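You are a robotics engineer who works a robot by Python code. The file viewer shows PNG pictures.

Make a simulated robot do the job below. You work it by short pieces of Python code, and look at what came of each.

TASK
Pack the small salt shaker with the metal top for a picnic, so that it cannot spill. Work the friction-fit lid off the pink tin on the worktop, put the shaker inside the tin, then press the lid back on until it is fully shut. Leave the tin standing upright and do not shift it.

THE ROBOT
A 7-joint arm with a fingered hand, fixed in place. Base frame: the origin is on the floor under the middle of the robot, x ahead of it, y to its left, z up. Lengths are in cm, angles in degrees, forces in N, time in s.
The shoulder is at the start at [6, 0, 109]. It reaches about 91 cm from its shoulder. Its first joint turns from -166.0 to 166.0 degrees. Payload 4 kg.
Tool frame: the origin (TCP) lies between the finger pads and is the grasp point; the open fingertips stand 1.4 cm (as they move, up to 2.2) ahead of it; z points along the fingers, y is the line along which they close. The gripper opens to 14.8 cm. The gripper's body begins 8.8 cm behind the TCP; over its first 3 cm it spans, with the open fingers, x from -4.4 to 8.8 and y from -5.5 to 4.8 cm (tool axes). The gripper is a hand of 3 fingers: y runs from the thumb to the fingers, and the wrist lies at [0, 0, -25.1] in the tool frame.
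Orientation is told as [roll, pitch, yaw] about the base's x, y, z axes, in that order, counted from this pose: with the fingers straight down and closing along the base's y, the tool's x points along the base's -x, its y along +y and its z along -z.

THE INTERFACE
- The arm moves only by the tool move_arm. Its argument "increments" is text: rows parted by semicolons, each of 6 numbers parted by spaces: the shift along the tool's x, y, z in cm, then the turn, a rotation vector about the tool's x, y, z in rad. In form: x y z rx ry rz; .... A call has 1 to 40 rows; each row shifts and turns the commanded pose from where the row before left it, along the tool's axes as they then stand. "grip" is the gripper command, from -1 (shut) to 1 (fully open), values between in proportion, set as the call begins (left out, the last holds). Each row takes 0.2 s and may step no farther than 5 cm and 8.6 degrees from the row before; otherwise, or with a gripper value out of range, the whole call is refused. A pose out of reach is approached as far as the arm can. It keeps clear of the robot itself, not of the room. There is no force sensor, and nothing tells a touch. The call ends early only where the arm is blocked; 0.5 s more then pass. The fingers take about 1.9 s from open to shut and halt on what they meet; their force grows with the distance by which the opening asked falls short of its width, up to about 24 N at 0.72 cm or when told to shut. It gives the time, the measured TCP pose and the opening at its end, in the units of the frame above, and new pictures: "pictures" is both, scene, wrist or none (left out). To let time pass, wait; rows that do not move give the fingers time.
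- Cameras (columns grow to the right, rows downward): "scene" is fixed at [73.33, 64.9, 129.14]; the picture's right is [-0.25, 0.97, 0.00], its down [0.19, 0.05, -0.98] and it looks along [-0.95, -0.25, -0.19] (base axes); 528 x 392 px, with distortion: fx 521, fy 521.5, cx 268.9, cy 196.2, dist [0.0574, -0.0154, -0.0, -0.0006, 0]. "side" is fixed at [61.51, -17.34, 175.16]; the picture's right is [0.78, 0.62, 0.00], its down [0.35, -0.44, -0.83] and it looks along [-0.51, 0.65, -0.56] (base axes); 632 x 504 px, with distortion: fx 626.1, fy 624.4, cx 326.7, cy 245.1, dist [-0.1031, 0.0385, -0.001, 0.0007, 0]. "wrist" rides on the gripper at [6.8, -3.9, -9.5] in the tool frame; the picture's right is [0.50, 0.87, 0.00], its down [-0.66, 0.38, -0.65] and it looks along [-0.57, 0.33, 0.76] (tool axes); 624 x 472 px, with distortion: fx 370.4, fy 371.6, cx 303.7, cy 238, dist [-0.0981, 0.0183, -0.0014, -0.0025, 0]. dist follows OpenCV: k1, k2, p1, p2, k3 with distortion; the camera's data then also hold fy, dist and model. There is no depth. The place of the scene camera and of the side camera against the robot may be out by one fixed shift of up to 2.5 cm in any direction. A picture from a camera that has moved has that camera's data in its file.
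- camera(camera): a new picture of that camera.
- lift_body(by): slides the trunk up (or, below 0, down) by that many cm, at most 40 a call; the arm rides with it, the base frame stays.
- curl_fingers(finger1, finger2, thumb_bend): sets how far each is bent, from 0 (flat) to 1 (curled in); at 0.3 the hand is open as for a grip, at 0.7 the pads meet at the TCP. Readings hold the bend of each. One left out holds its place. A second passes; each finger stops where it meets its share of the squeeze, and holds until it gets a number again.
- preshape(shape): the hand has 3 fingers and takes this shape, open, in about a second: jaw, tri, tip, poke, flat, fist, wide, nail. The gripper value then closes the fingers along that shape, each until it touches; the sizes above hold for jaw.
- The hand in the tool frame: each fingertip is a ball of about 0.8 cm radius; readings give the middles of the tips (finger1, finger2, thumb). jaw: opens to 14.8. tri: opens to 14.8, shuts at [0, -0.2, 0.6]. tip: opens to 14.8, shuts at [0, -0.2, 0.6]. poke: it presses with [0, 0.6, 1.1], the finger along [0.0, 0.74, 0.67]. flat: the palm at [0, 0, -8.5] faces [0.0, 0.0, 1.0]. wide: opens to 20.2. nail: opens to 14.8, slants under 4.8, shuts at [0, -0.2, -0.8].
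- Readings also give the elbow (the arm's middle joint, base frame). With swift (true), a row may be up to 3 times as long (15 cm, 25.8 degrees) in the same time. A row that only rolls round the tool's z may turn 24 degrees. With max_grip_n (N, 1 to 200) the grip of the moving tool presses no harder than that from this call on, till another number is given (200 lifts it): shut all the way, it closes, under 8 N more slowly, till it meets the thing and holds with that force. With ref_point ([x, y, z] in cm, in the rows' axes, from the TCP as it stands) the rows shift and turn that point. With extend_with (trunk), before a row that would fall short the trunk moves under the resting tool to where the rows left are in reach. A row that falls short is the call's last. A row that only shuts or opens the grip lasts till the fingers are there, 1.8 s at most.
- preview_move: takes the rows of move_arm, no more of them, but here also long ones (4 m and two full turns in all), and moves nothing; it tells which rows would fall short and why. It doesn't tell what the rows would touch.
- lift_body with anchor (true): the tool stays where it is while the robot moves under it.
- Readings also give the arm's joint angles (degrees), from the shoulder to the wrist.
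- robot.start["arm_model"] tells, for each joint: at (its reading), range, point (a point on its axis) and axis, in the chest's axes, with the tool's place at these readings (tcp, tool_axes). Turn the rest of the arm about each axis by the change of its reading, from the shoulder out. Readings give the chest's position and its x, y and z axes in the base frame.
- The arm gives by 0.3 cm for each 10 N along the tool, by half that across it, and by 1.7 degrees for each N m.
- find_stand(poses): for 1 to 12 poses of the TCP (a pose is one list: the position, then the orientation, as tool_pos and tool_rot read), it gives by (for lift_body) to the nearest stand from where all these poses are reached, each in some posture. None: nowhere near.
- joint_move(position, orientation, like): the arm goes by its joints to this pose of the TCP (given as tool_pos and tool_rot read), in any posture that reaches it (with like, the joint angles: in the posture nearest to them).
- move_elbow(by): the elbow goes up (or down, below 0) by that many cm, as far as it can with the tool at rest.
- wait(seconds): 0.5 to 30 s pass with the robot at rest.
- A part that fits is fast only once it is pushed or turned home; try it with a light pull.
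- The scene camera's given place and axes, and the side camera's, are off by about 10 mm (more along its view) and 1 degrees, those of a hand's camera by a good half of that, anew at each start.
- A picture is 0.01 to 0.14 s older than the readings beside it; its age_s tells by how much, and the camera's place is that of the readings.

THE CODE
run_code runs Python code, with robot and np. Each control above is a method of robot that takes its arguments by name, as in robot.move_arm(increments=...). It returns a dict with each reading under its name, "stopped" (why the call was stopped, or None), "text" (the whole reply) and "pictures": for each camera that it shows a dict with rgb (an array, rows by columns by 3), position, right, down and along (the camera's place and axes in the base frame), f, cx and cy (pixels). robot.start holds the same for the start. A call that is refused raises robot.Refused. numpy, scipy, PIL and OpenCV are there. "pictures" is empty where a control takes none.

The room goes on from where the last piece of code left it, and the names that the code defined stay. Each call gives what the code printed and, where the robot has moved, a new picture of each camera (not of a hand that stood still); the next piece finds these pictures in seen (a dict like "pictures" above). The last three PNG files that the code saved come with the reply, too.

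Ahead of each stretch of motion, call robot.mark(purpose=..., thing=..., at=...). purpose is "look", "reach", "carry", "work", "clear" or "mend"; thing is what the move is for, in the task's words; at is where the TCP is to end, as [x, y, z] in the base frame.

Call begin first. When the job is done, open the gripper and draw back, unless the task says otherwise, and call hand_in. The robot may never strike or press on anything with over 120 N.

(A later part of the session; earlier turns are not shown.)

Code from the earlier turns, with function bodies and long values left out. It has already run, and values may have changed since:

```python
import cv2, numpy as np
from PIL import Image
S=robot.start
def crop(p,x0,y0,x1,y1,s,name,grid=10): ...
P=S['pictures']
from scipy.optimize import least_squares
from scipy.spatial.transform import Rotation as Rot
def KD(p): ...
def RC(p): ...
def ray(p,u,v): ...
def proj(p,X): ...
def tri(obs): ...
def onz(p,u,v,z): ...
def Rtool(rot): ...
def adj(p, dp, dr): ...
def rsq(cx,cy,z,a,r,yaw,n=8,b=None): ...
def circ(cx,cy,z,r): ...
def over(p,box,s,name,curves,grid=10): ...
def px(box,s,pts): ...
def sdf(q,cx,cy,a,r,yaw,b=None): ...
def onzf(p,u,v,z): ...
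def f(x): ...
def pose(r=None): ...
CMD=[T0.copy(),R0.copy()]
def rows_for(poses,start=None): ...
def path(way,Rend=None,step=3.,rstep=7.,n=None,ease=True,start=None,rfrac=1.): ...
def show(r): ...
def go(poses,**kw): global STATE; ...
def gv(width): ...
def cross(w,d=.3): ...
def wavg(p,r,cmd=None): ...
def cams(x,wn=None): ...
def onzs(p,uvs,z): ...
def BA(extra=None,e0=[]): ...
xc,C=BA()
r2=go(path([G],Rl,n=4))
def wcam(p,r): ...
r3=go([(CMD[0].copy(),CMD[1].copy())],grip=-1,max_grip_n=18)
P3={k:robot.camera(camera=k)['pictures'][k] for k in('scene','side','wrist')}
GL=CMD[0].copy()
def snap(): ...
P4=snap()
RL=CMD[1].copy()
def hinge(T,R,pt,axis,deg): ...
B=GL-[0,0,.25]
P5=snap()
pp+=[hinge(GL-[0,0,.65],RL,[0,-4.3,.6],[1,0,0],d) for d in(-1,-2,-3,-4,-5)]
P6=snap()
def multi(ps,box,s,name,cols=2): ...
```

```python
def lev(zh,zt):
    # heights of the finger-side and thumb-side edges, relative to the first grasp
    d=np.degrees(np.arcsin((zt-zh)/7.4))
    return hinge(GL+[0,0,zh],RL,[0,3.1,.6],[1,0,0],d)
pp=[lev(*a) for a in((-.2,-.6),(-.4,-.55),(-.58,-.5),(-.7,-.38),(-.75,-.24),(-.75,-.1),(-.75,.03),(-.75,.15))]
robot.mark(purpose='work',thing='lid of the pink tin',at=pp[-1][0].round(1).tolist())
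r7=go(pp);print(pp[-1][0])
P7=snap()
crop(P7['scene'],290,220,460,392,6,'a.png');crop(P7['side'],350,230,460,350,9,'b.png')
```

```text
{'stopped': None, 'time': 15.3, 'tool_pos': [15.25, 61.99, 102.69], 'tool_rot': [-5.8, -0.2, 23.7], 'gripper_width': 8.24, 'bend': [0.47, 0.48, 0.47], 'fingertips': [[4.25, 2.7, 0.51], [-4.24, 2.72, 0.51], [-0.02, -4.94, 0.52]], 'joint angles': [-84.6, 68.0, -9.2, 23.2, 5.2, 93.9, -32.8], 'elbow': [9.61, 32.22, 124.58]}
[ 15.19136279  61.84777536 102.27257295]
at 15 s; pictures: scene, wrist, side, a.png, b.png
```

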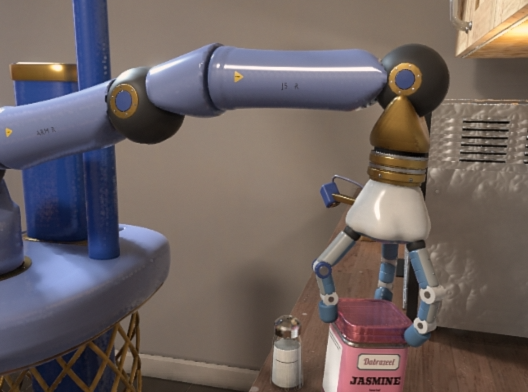

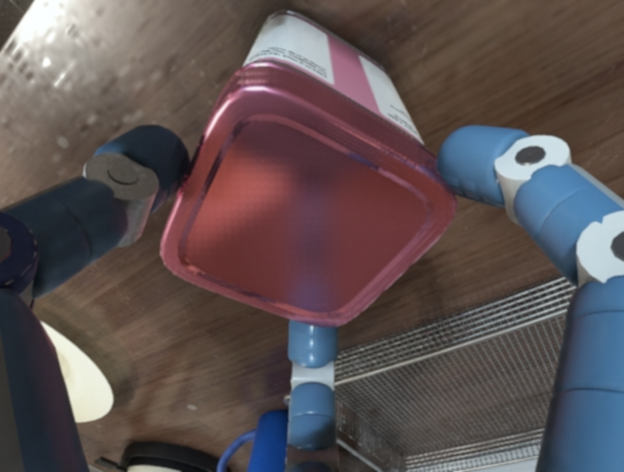

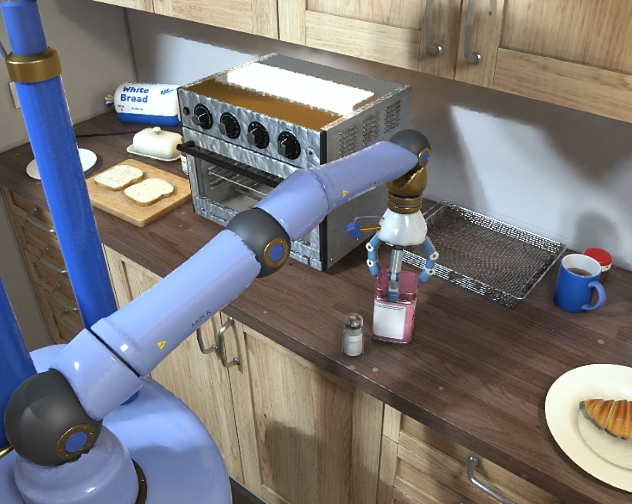

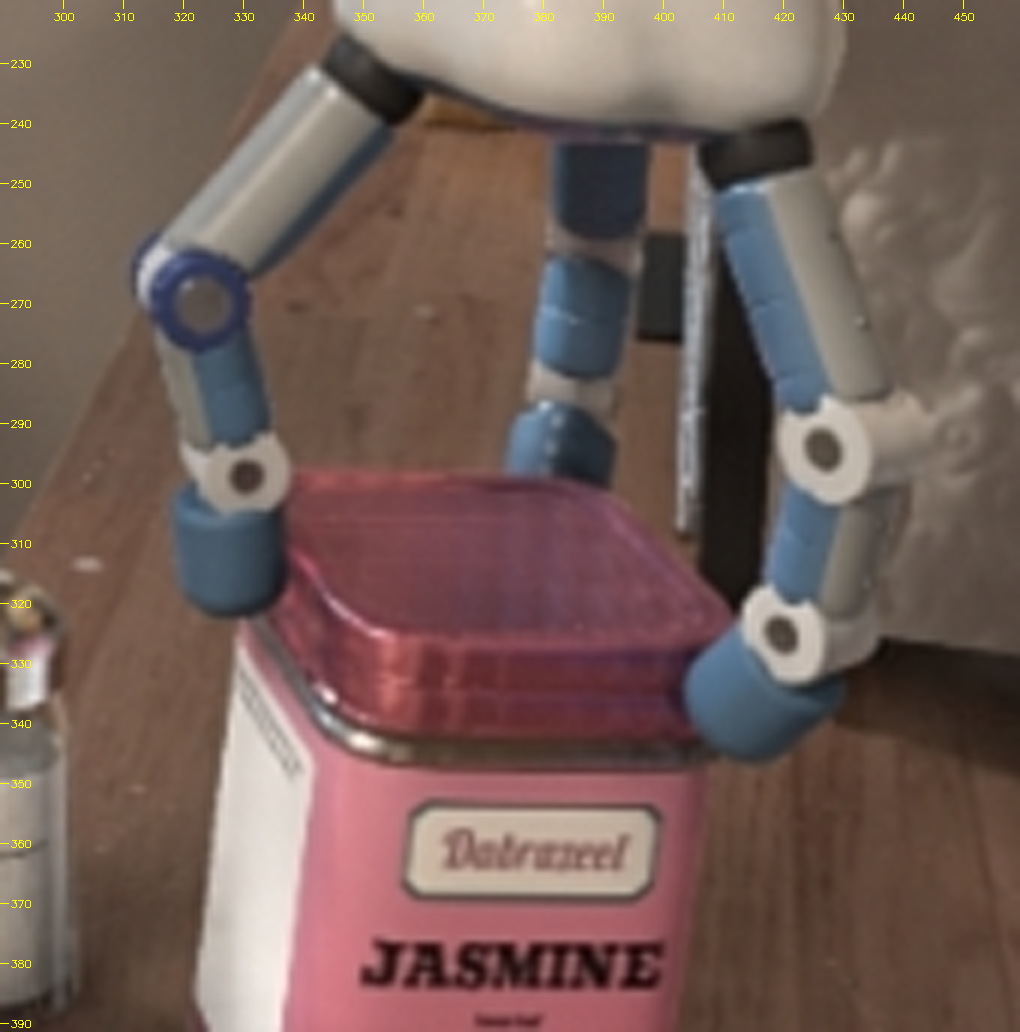

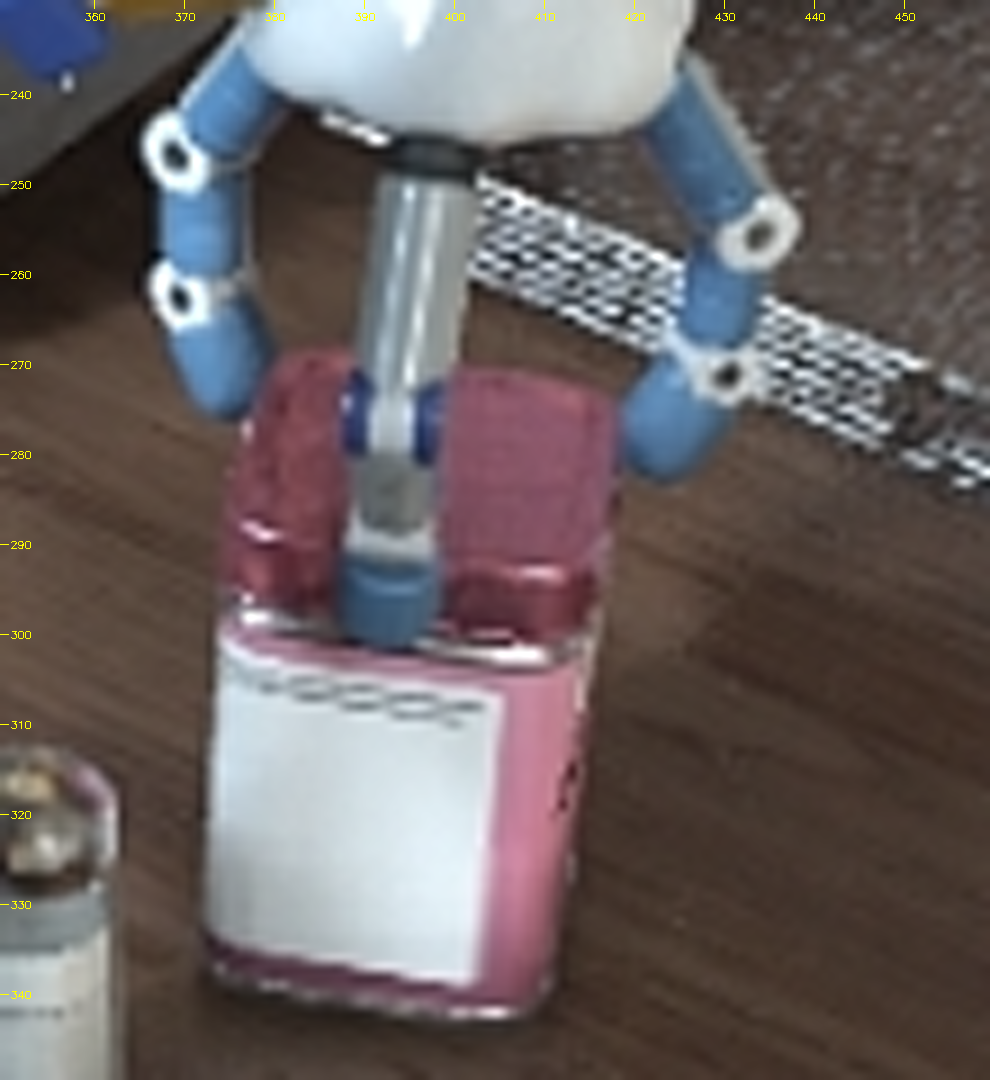

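```python
pp=[lev(*a) for a in((-.5,.15),(-.3,.12),(-.17,.05),(-.1,-.03),(-.08,-.08))]
robot.mark(purpose='work',thing='lid of the pink tin',at=pp[-1][0].round(1).tolist())
r8=go(pp)
robot.mark(purpose='work',thing='lid of the pink tin',at=(GL+[0,0,.6]).round(1).tolist())
r8=go([(CMD[0].copy(),CMD[1].copy())]*2+path([GL+[0,0,.6]],n=4,ease=False),grip=-1,max_grip_n=4)
P8=snap()
crop(P8['scene'],290,220,460,392,6,'a.png');crop(P8['side'],350,230,460,350,9,'b.png')
```

```text
{'stopped': None, 'time': 16.7, 'tool_pos': [15.4, 62.0, 102.65], 'tool_rot': [0.3, -0.3, 23.7], 'gripper_width': 8.25, 'bend': [0.47, 0.48, 0.47], 'fingertips': [[4.31, 2.66, 0.56], [-4.24, 2.72, 0.51], [-0.02, -4.94, 0.52]], 'joint angles': [-84.5, 56.2, -8.0, 46.3, 6.7, 77.4, -35.1], 'elbow': [9.31, 29.85, 131.01]}
{'stopped': None, 'time': 18.5, 'tool_pos': [15.39, 61.85, 103.36], 'tool_rot': [0.4, -0.4, 23.7], 'gripper_width': 8.64, 'bend': [0.47, 0.47, 0.46], 'fingertips': [[4.42, 2.45, 0.63], [-4.47, 2.48, 0.61], [0.03, -5.28, 0.51]], 'joint angles': [-84.6, 56.1, -8.0, 45.2, 6.6, 78.6, -34.8], 'elbow': [9.28, 29.89, 130.85]}
at 18 s; pictures: scene, wrist, side, a.png, b.png
```

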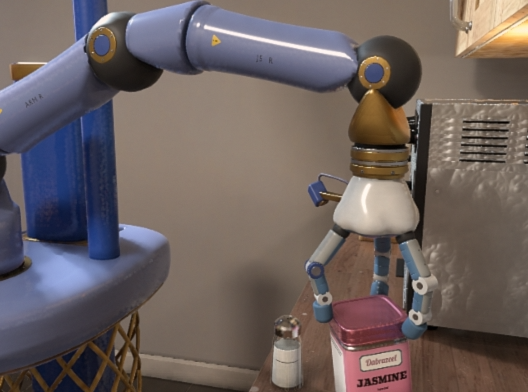

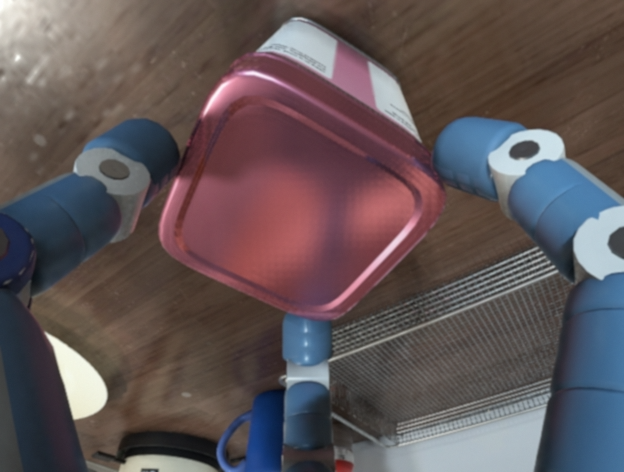

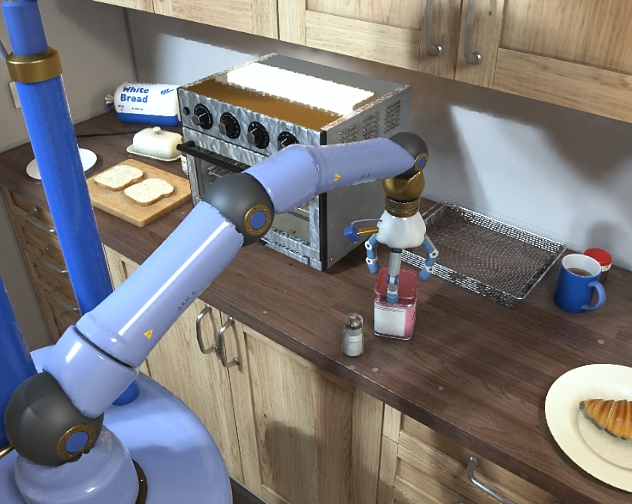

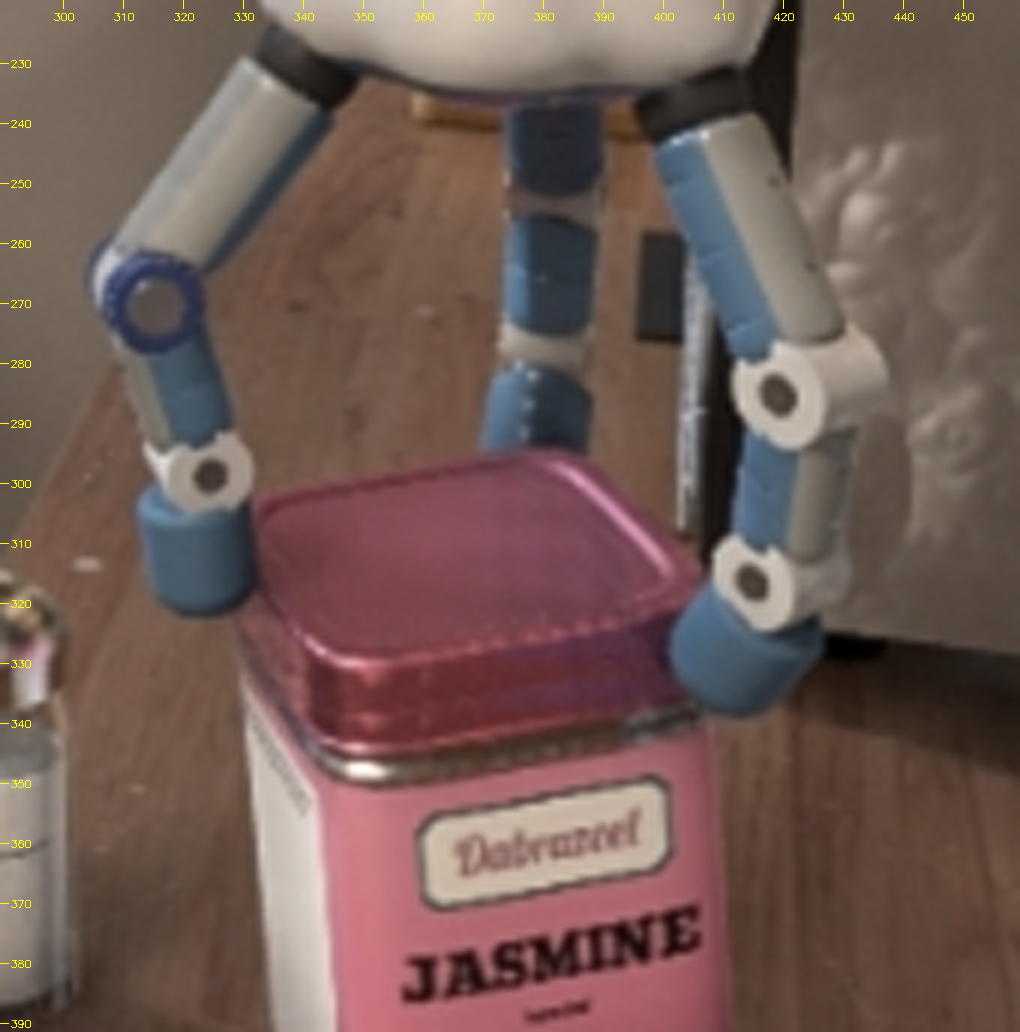

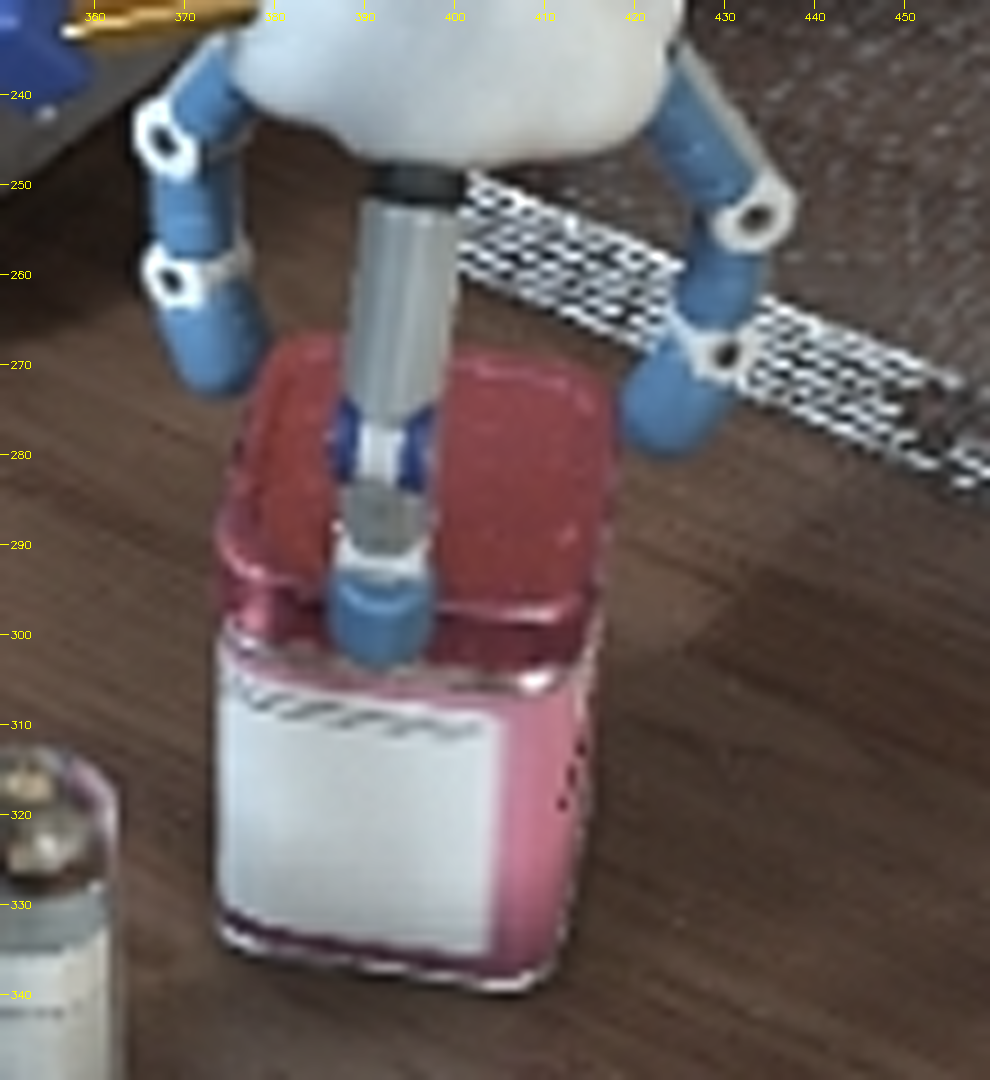

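```python
def onplane(p,uv,X0,n):
    o,d=ray(p,*uv);return o+d*((X0-o)@n)/(d@n)
def fing(r,pic,dirn,hubs,tip,h=.95):
    T,R=pose(r);e=R@np.array(dirn);l=np.cross(R[:,2],e)
    if l@(pic['position']-T)<0:l=-l
    out=[]
    for uv,off in [(u,h) for u in hubs]+[(tip,0)]:
        X=onplane(pic,uv,T+l*off,l)-T;out.append((round(X@e,2),round(X@R[:,2],2)))
    return out
bx=(290,220)
print('thumb')
print(fing(S,C['sc0'],[0,-1,0],px((180,0),7,[(207,393),(150,565)]),(200,94.2)))
print(fing(r2,C['sc0'],[0,-1,0],px(bx,6,[(135,327),(140,510)]),(309,319.3)))
print(fing(r3,C['sc0'],[0,-1,0],px(bx,6,[(150,342),(204,510)]),(321.5,319.5)))
print('finger2 scene')
print(fing(r2,C['sc0'],[-.866,.5,0],px(bx,6,[(793,431),(801,633)]),(425.3,340.5)))
print(fing(r3,C['sc0'],[-.866,.5,0],px(bx,6,[(770,443),(741,627)]),(409.5,336)))
bx=(350,230)
print('finger2 side')
print(fing(r2,C['sd0'],[-.866,.5,0],px(bx,9,[(772,236),(771,367)]),(431.5,276.5)))
print(fing(r3,C['sd0'],[-.866,.5,0],px(bx,9,[(755,256),(722,388)]),(423,279)))
print('finger1 side')
print(fing(r2,C['sd0'],[.866,.5,0],px(bx,9,[(151,147),(135,272)]),(367.5,267)))
print(fing(r3,C['sd0'],[.866,.5,0],px(bx,9,[(163,167),(174,311)]),(373.7,271.3)))
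import inspect
print([m for m in dir(robot) if m[0]!='_'])
crop(P['scene'],315,295,415,392,11,'a.png')
crop(P8['wrist'],140,0,480,340,3,'b.png')
```

```text
thumb
[(np.float64(6.5), np.float64(-4.89)), (np.float64(7.7), np.float64(-1.73)), (np.float64(8.24), np.float64(0.11))]
[(np.float64(7.03), np.float64(-5.41)), (np.float64(6.83), np.float64(-2.02)), (np.float64(6.97), np.float64(0.07))]
[(np.float64(6.77), np.float64(-5.17)), (np.float64(5.68), np.float64(-2.01)), (np.float64(5.59), np.float64(0.12))]
finger2 scene
[(np.float64(6.78), np.float64(-5.28)), (np.float64(7.2), np.float64(-1.96)), (np.float64(6.95), np.float64(0.04))]
[(np.float64(6.35), np.float64(-4.99)), (np.float64(6.05), np.float64(-1.67)), (np.float64(5.08), np.float64(0.27))]
finger2 side
[(np.float64(6.54), np.float64(-5.37)), (np.float64(6.88), np.float64(-2.04)), (np.float64(6.77), np.float64(0.05))]
[(np.float64(6.22), np.float64(-4.98)), (np.float64(5.83), np.float64(-1.76)), (np.float64(5.09), np.float64(0.24))]
finger1 side
[(np.float64(7.0), np.float64(-5.17)), (np.float64(7.28), np.float64(-1.88)), (np.float64(7.28), np.float64(0.3))]
[(np.float64(6.67), np.float64(-4.87)), (np.float64(6.19), np.float64(-1.48)), (np.float64(5.71), np.float64(0.45))]
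['Refused', 'start']
at 18 s; pictures: a.png, b.png
```

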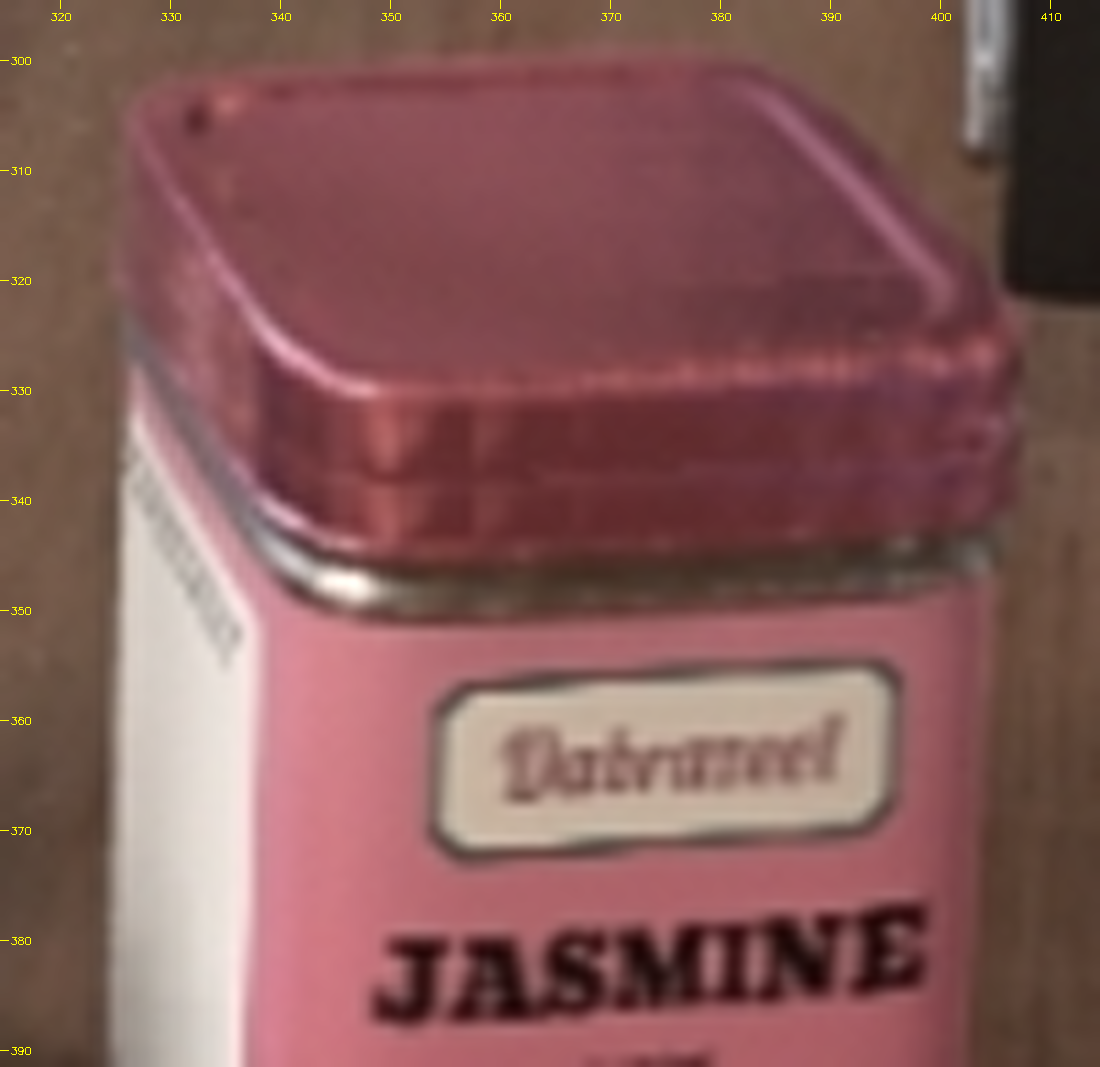

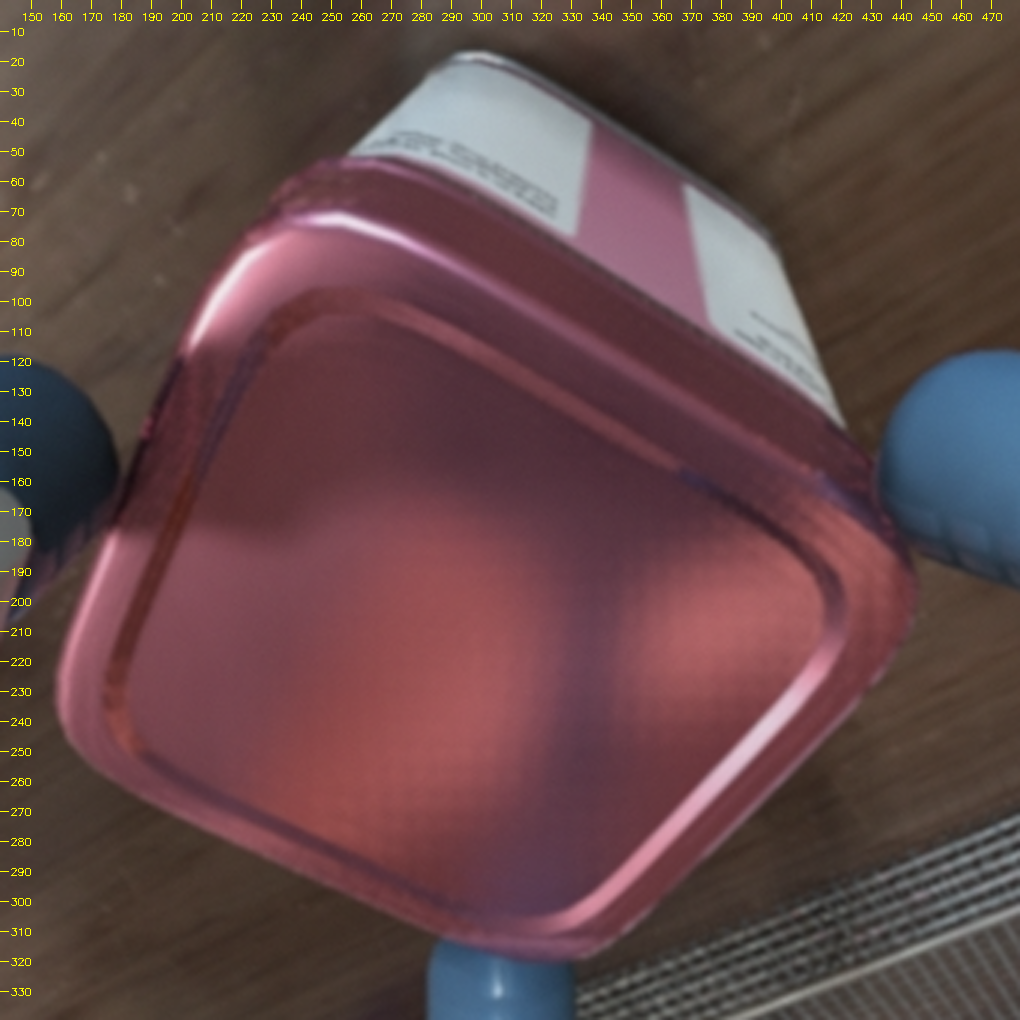

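```python
T8=CMD[0].copy()
pp=[(T8.copy(),RL.copy())]*2
for d,z in((1.5,0),(3.2,-.08),(4.9,-.22),(6.2,-.42),(6.9,-.6),(6.9,-.72)):
    Tn,Rn=hinge(T8,RL,[0,2.45,.6],[1,0,0],d);pp.append((Tn+[0,0,z]-RL[:,1]*.15*d/6.9,Rn))
robot.mark(purpose='mend',thing='pink tin',at=pp[-1][0].round(1).tolist())
r9=go(pp,grip=-1,max_grip_n=12)
P9=snap()
multi([P['scene'],P9['scene']],(300,285,440,392),6,'a.png');multi([P['side'],P9['side']],(360,255,440,355),9,'b.png')
```

```text
{'stopped': None, 'time': 20.3, 'tool_pos': [15.33, 61.73, 103.18], 'tool_rot': [-6.5, 0.0, 23.8], 'gripper_width': 7.7, 'bend': [0.49, 0.48, 0.49], 'fingertips': [[4.26, 2.11, 0.64], [-4.27, 2.16, 0.65], [0.01, -4.53, 0.46]], 'joint angles': [-84.5, 68.0, -9.0, 22.3, 4.8, 95.5, -32.9], 'elbow': [9.83, 32.33, 124.29]}
at 20 s; pictures: scene, wrist, side, a.png, t.png, b.png
```

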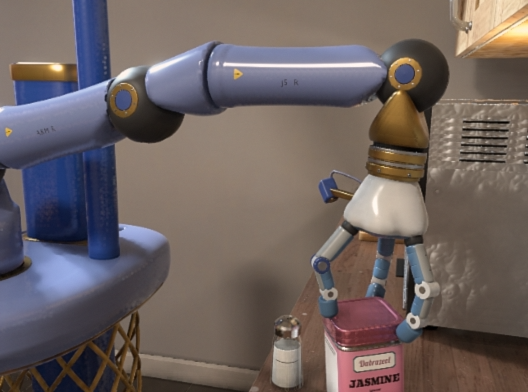

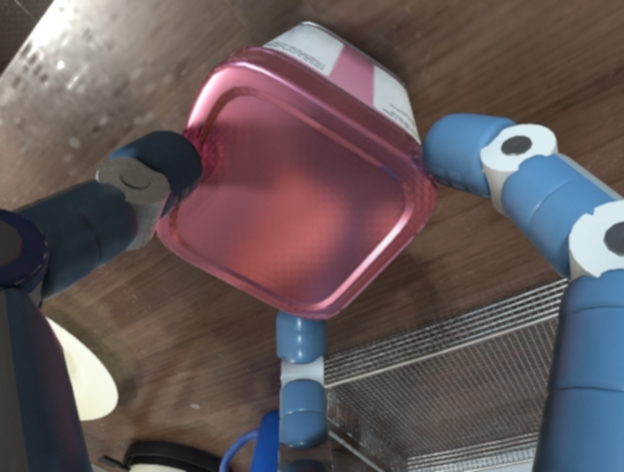

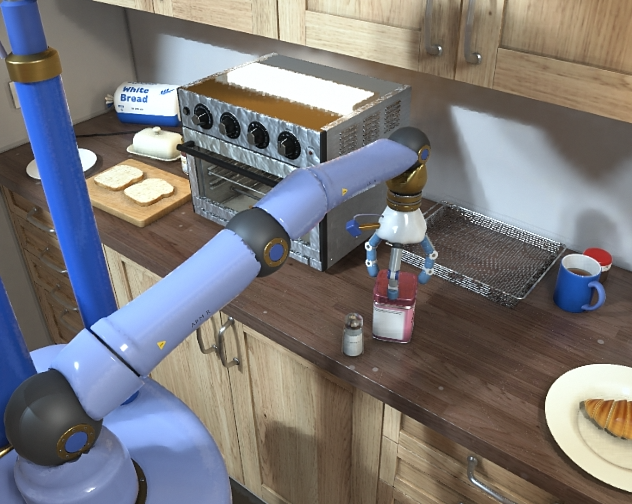

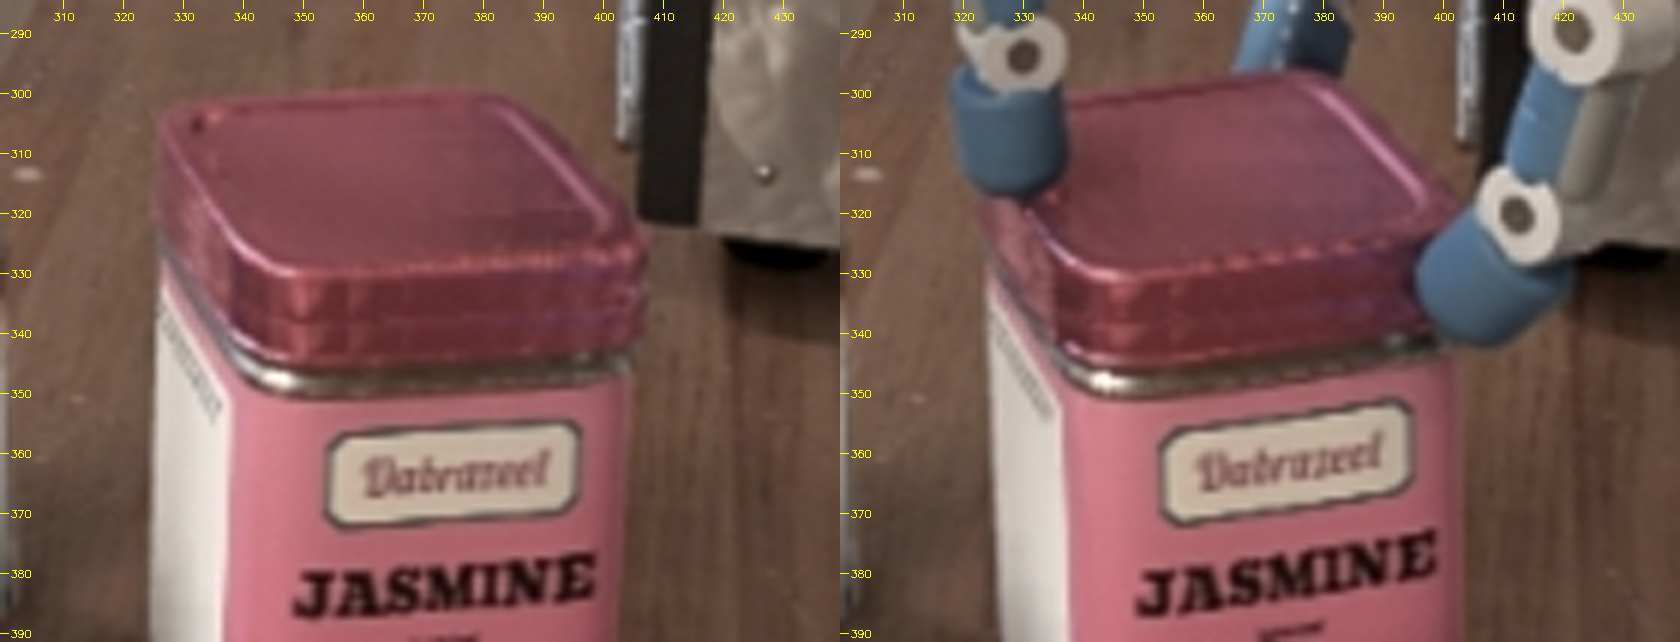

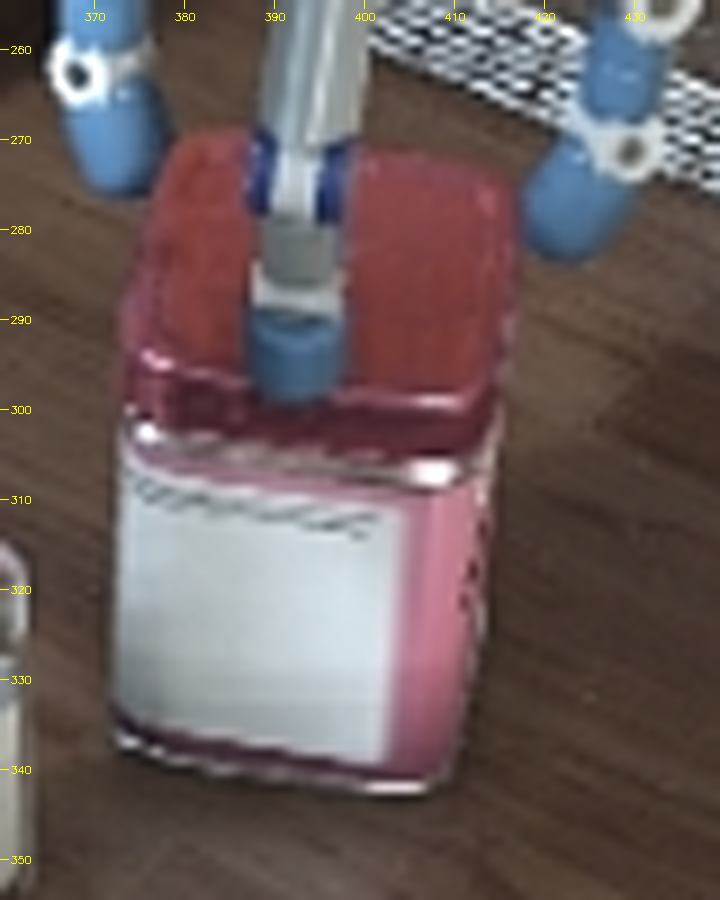

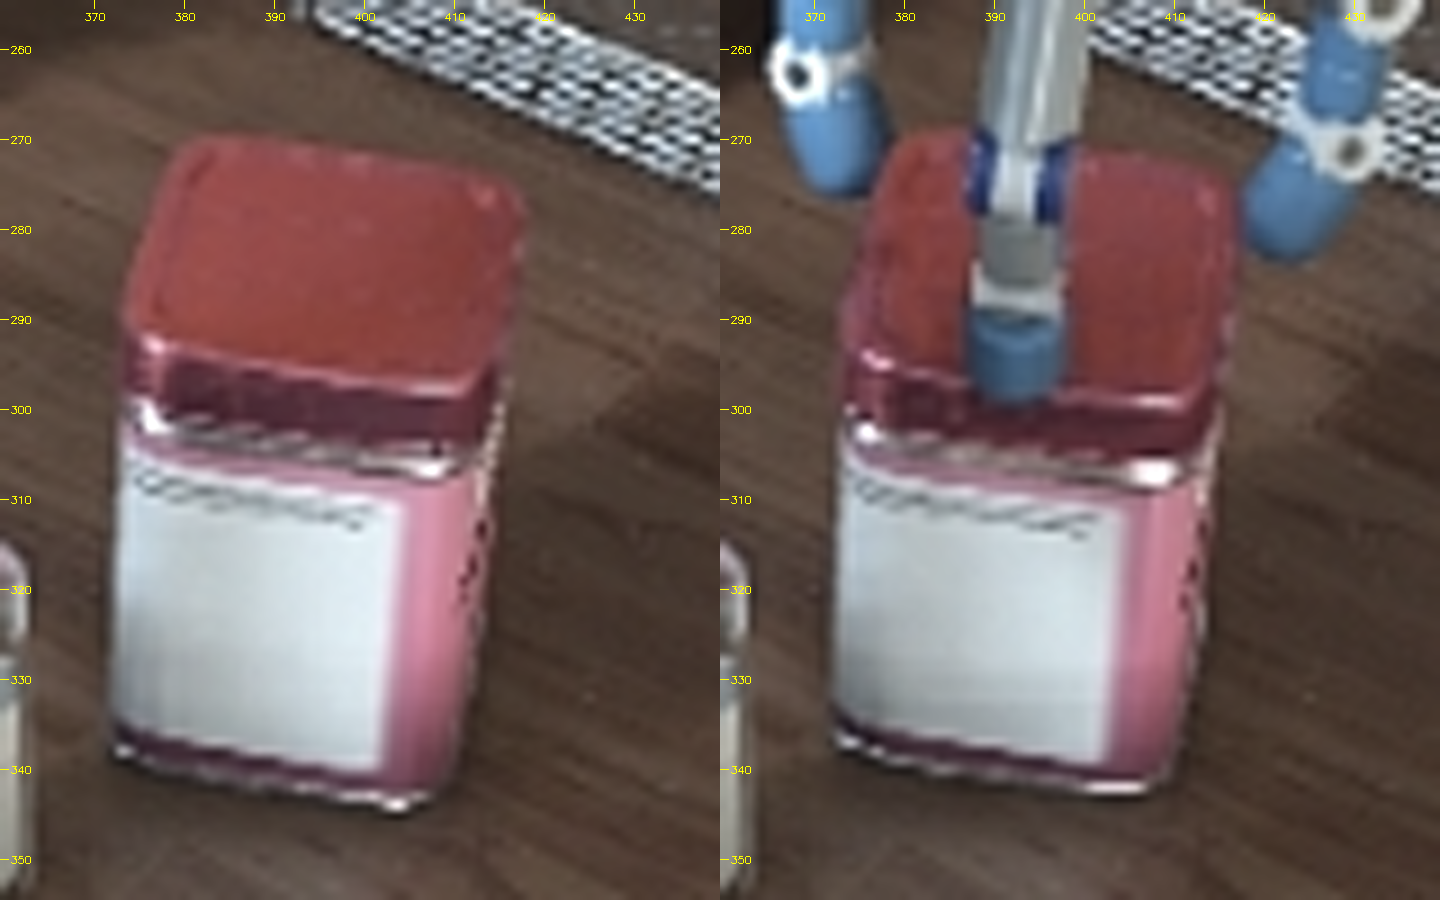

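```python
TY=23.6;Xt=np.array([np.cos(np.radians(TY)),np.sin(np.radians(TY)),0]);Yt=np.array([-Xt[1],Xt[0],0]);Z=np.array([0,0,1.])
TIN=np.array([15.47,61.21,0])+Yt*.15;ZT=102.75;ZB=91.25
DIRS=np.array([[.866,.5,0],[-.866,.5,0],[0,-1,0]])
def pose_from_tips(W,R0g,T0g):
    def f(x):
        R=R0g@Rot.from_rotvec(x[3:6]).as_matrix();return (x[:3]+(DIRS*x[6:9,None]+[0,0,.58])@R.T-W).ravel()
    s=least_squares(f,np.r_[T0g,0,0,0,5,3,5]);return s.x[:3],R0g@Rot.from_rotvec(s.x[3:6]).as_matrix(),s.x[6:9]
def eul(R): return Rot.from_matrix(R@np.diag([-1,1,-1.])).as_euler('xyz',degrees=True)
def fpts(rs):
    out=[]
    for i,r in enumerate(rs):
        if i==2: kn=(np.interp(r,[.8,2.5,5.15,6.8,8.2],[4.6,5.7,6.75,7,6.5]),-5);ds=(np.interp(r,[.8,2.5,5.15,6.8,8.2],[1.9,3.4,5.6,6.8,7.7]),-1.9)
        else: kn=(np.interp(r,[.8,2.5,4.95,6.7,8.2],[4.2,5.2,6.3,6.65,6.5]),-5);ds=(np.interp(r,[.8,2.5,4.95,6.7,8.2],[2.2,3.8,5.85,7,7.8]),-1.7)
        ch=np.array([(r,.58),ds,kn,(4,-9.3)])
        q=np.vstack([ch[j]+(ch[j+1]-ch[j])*t for j in range(3) for t in np.linspace(0,1,6)[:-1]])
        out.append(q[:,:1]*DIRS[i]+q[:,1:]*[0,0,1])
    return out
def solid(W,c,a,r,z0,z1):
    d=sdf(W,c[0],c[1],a,r,TY);dz=np.maximum(W[:,2]-z1,z0-W[:,2])
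    return np.hypot(np.maximum(d,0),np.maximum(dz,0))+np.minimum(np.maximum(d,dz),0)
SH=np.array([12.58,51.83,0])
def clear(T,R,rs):
    o=[]
    for q in fpts(rs):
        W=T+q@R.T
        o.append([solid(W,TIN,3.75,1.3,ZT-1.7,ZT).min()-.8,solid(W,TIN,3.63,1.2,ZB,ZT-1.7).min()-.8,solid(W,SH,2,2,ZB,ZB+8.7).min()-.8])
    return np.array(o).round(2)
uf=-.6
W=np.array([TIN+Xt*uf+Yt*4.43+Z*99.95,TIN+Xt*4.55+Z*101.45,TIN+Xt*uf-Yt*4.43+Z*99.25])
TR,RR,rs=pose_from_tips(W,Rtool([0,0,-6.4]),TIN+Z*101)
print(TR,eul(RR),rs);print(clear(TR,RR,rs))
pp=path([CMD[0]+(TR-CMD[0])*[.35,.35,0],TR],RR,step=1.2,rstep=6)
for T,R in pp: print(T.round(1),clear(T,R,[6.9,6.9,6.9]).min(1),clear(T,R,[7.6,7.6,7.6]).min(1))
print(robot.preview_move(increments=rows_for(pp))['text'])
```

```text
[ 16.89240839  61.99736928 101.0151466 ] [ 13.96866192 -14.731213    -8.36525711] [5.03273404 2.90616599 5.22923854]
[[ 0.16  0.   10.55]
 [-0.    0.2  10.62]
 [ 0.31 -0.    2.88]]
[ 15.4  61.7 102.8] [1.47 1.84 2.02] [2.16 2.5  2.69]
[ 15.7  61.8 102.8] [1.17 2.17 2.05] [1.86 2.81 2.7 ]
[ 15.9  61.8 102.6] [0.9  2.57 2.04] [1.59 3.18 2.64]
[ 16.1  61.9 102.3] [0.8  2.91 1.98] [1.49 3.5  2.52]
[ 16.3  61.9 102. ] [0.9  3.2  1.89] [1.5  3.78 2.37]
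[ 16.5  61.9 101.7] [1.07 3.42 1.76] [1.45 3.97 2.17]
[ 16.7  62.  101.4] [1.23 3.54 1.63] [1.44 4.08 1.96]
[ 16.8  62.  101.1] [1.28 3.61 1.52] [1.45 4.12 1.76]
[ 16.9  62.  101. ] [1.3  3.63 1.43] [1.47 4.12 1.6 ]
every row is in reach
fingertips at the last pose, as now bent (base frame): [[13.3, 64.8, 99.9], [21.5, 63.6, 102.1], [16.9, 57.8, 99.6]]
at 20 s; pictures: scene, wrist, side
```

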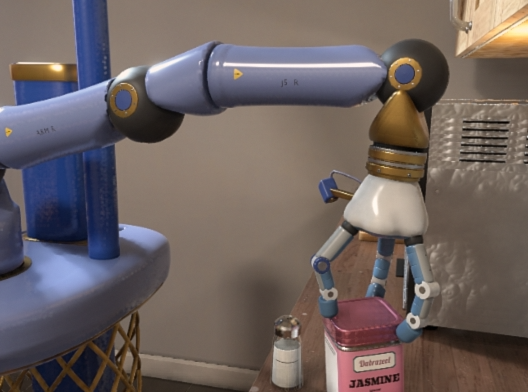

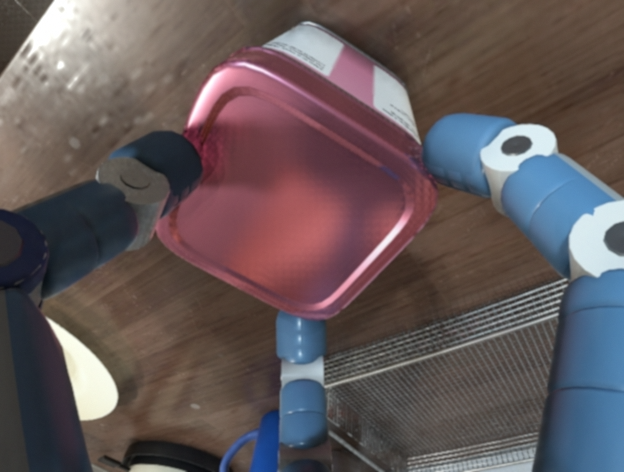

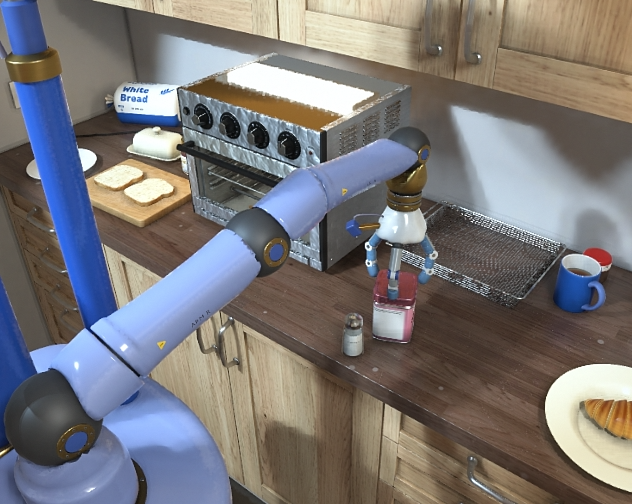

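```python
robot.mark(purpose='reach',thing='pink tin and its lid',at=TR.round(1).tolist())
r10=go([(CMD[0].copy(),CMD[1].copy())]*3+pp,grip=gv(11.8),max_grip_n=200)
P10=snap()
multi([P['scene'],P10['scene']],(290,260,450,392),5,'a.png');multi([P['side'],P10['side']],(340,245,440,360),7,'b.png')
```

```text
{'stopped': None, 'time': 24.4, 'tool_pos': [17.11, 62.09, 101.14], 'tool_rot': [14.3, -14.8, -8.4], 'gripper_width': 11.95, 'bend': [0.38, 0.38, 0.38], 'fingertips': [[5.76, 3.26, 0.54], [-5.8, 3.44, 0.57], [0.0, -6.71, 0.56]], 'joint angles': [-98.4, 47.2, -21.6, 71.8, 0.6, 49.4, 1.5], 'elbow': [3.2, 26.73, 135.52]}
at 24 s; pictures: scene, wrist, side, a.png, t.png, b.png
```

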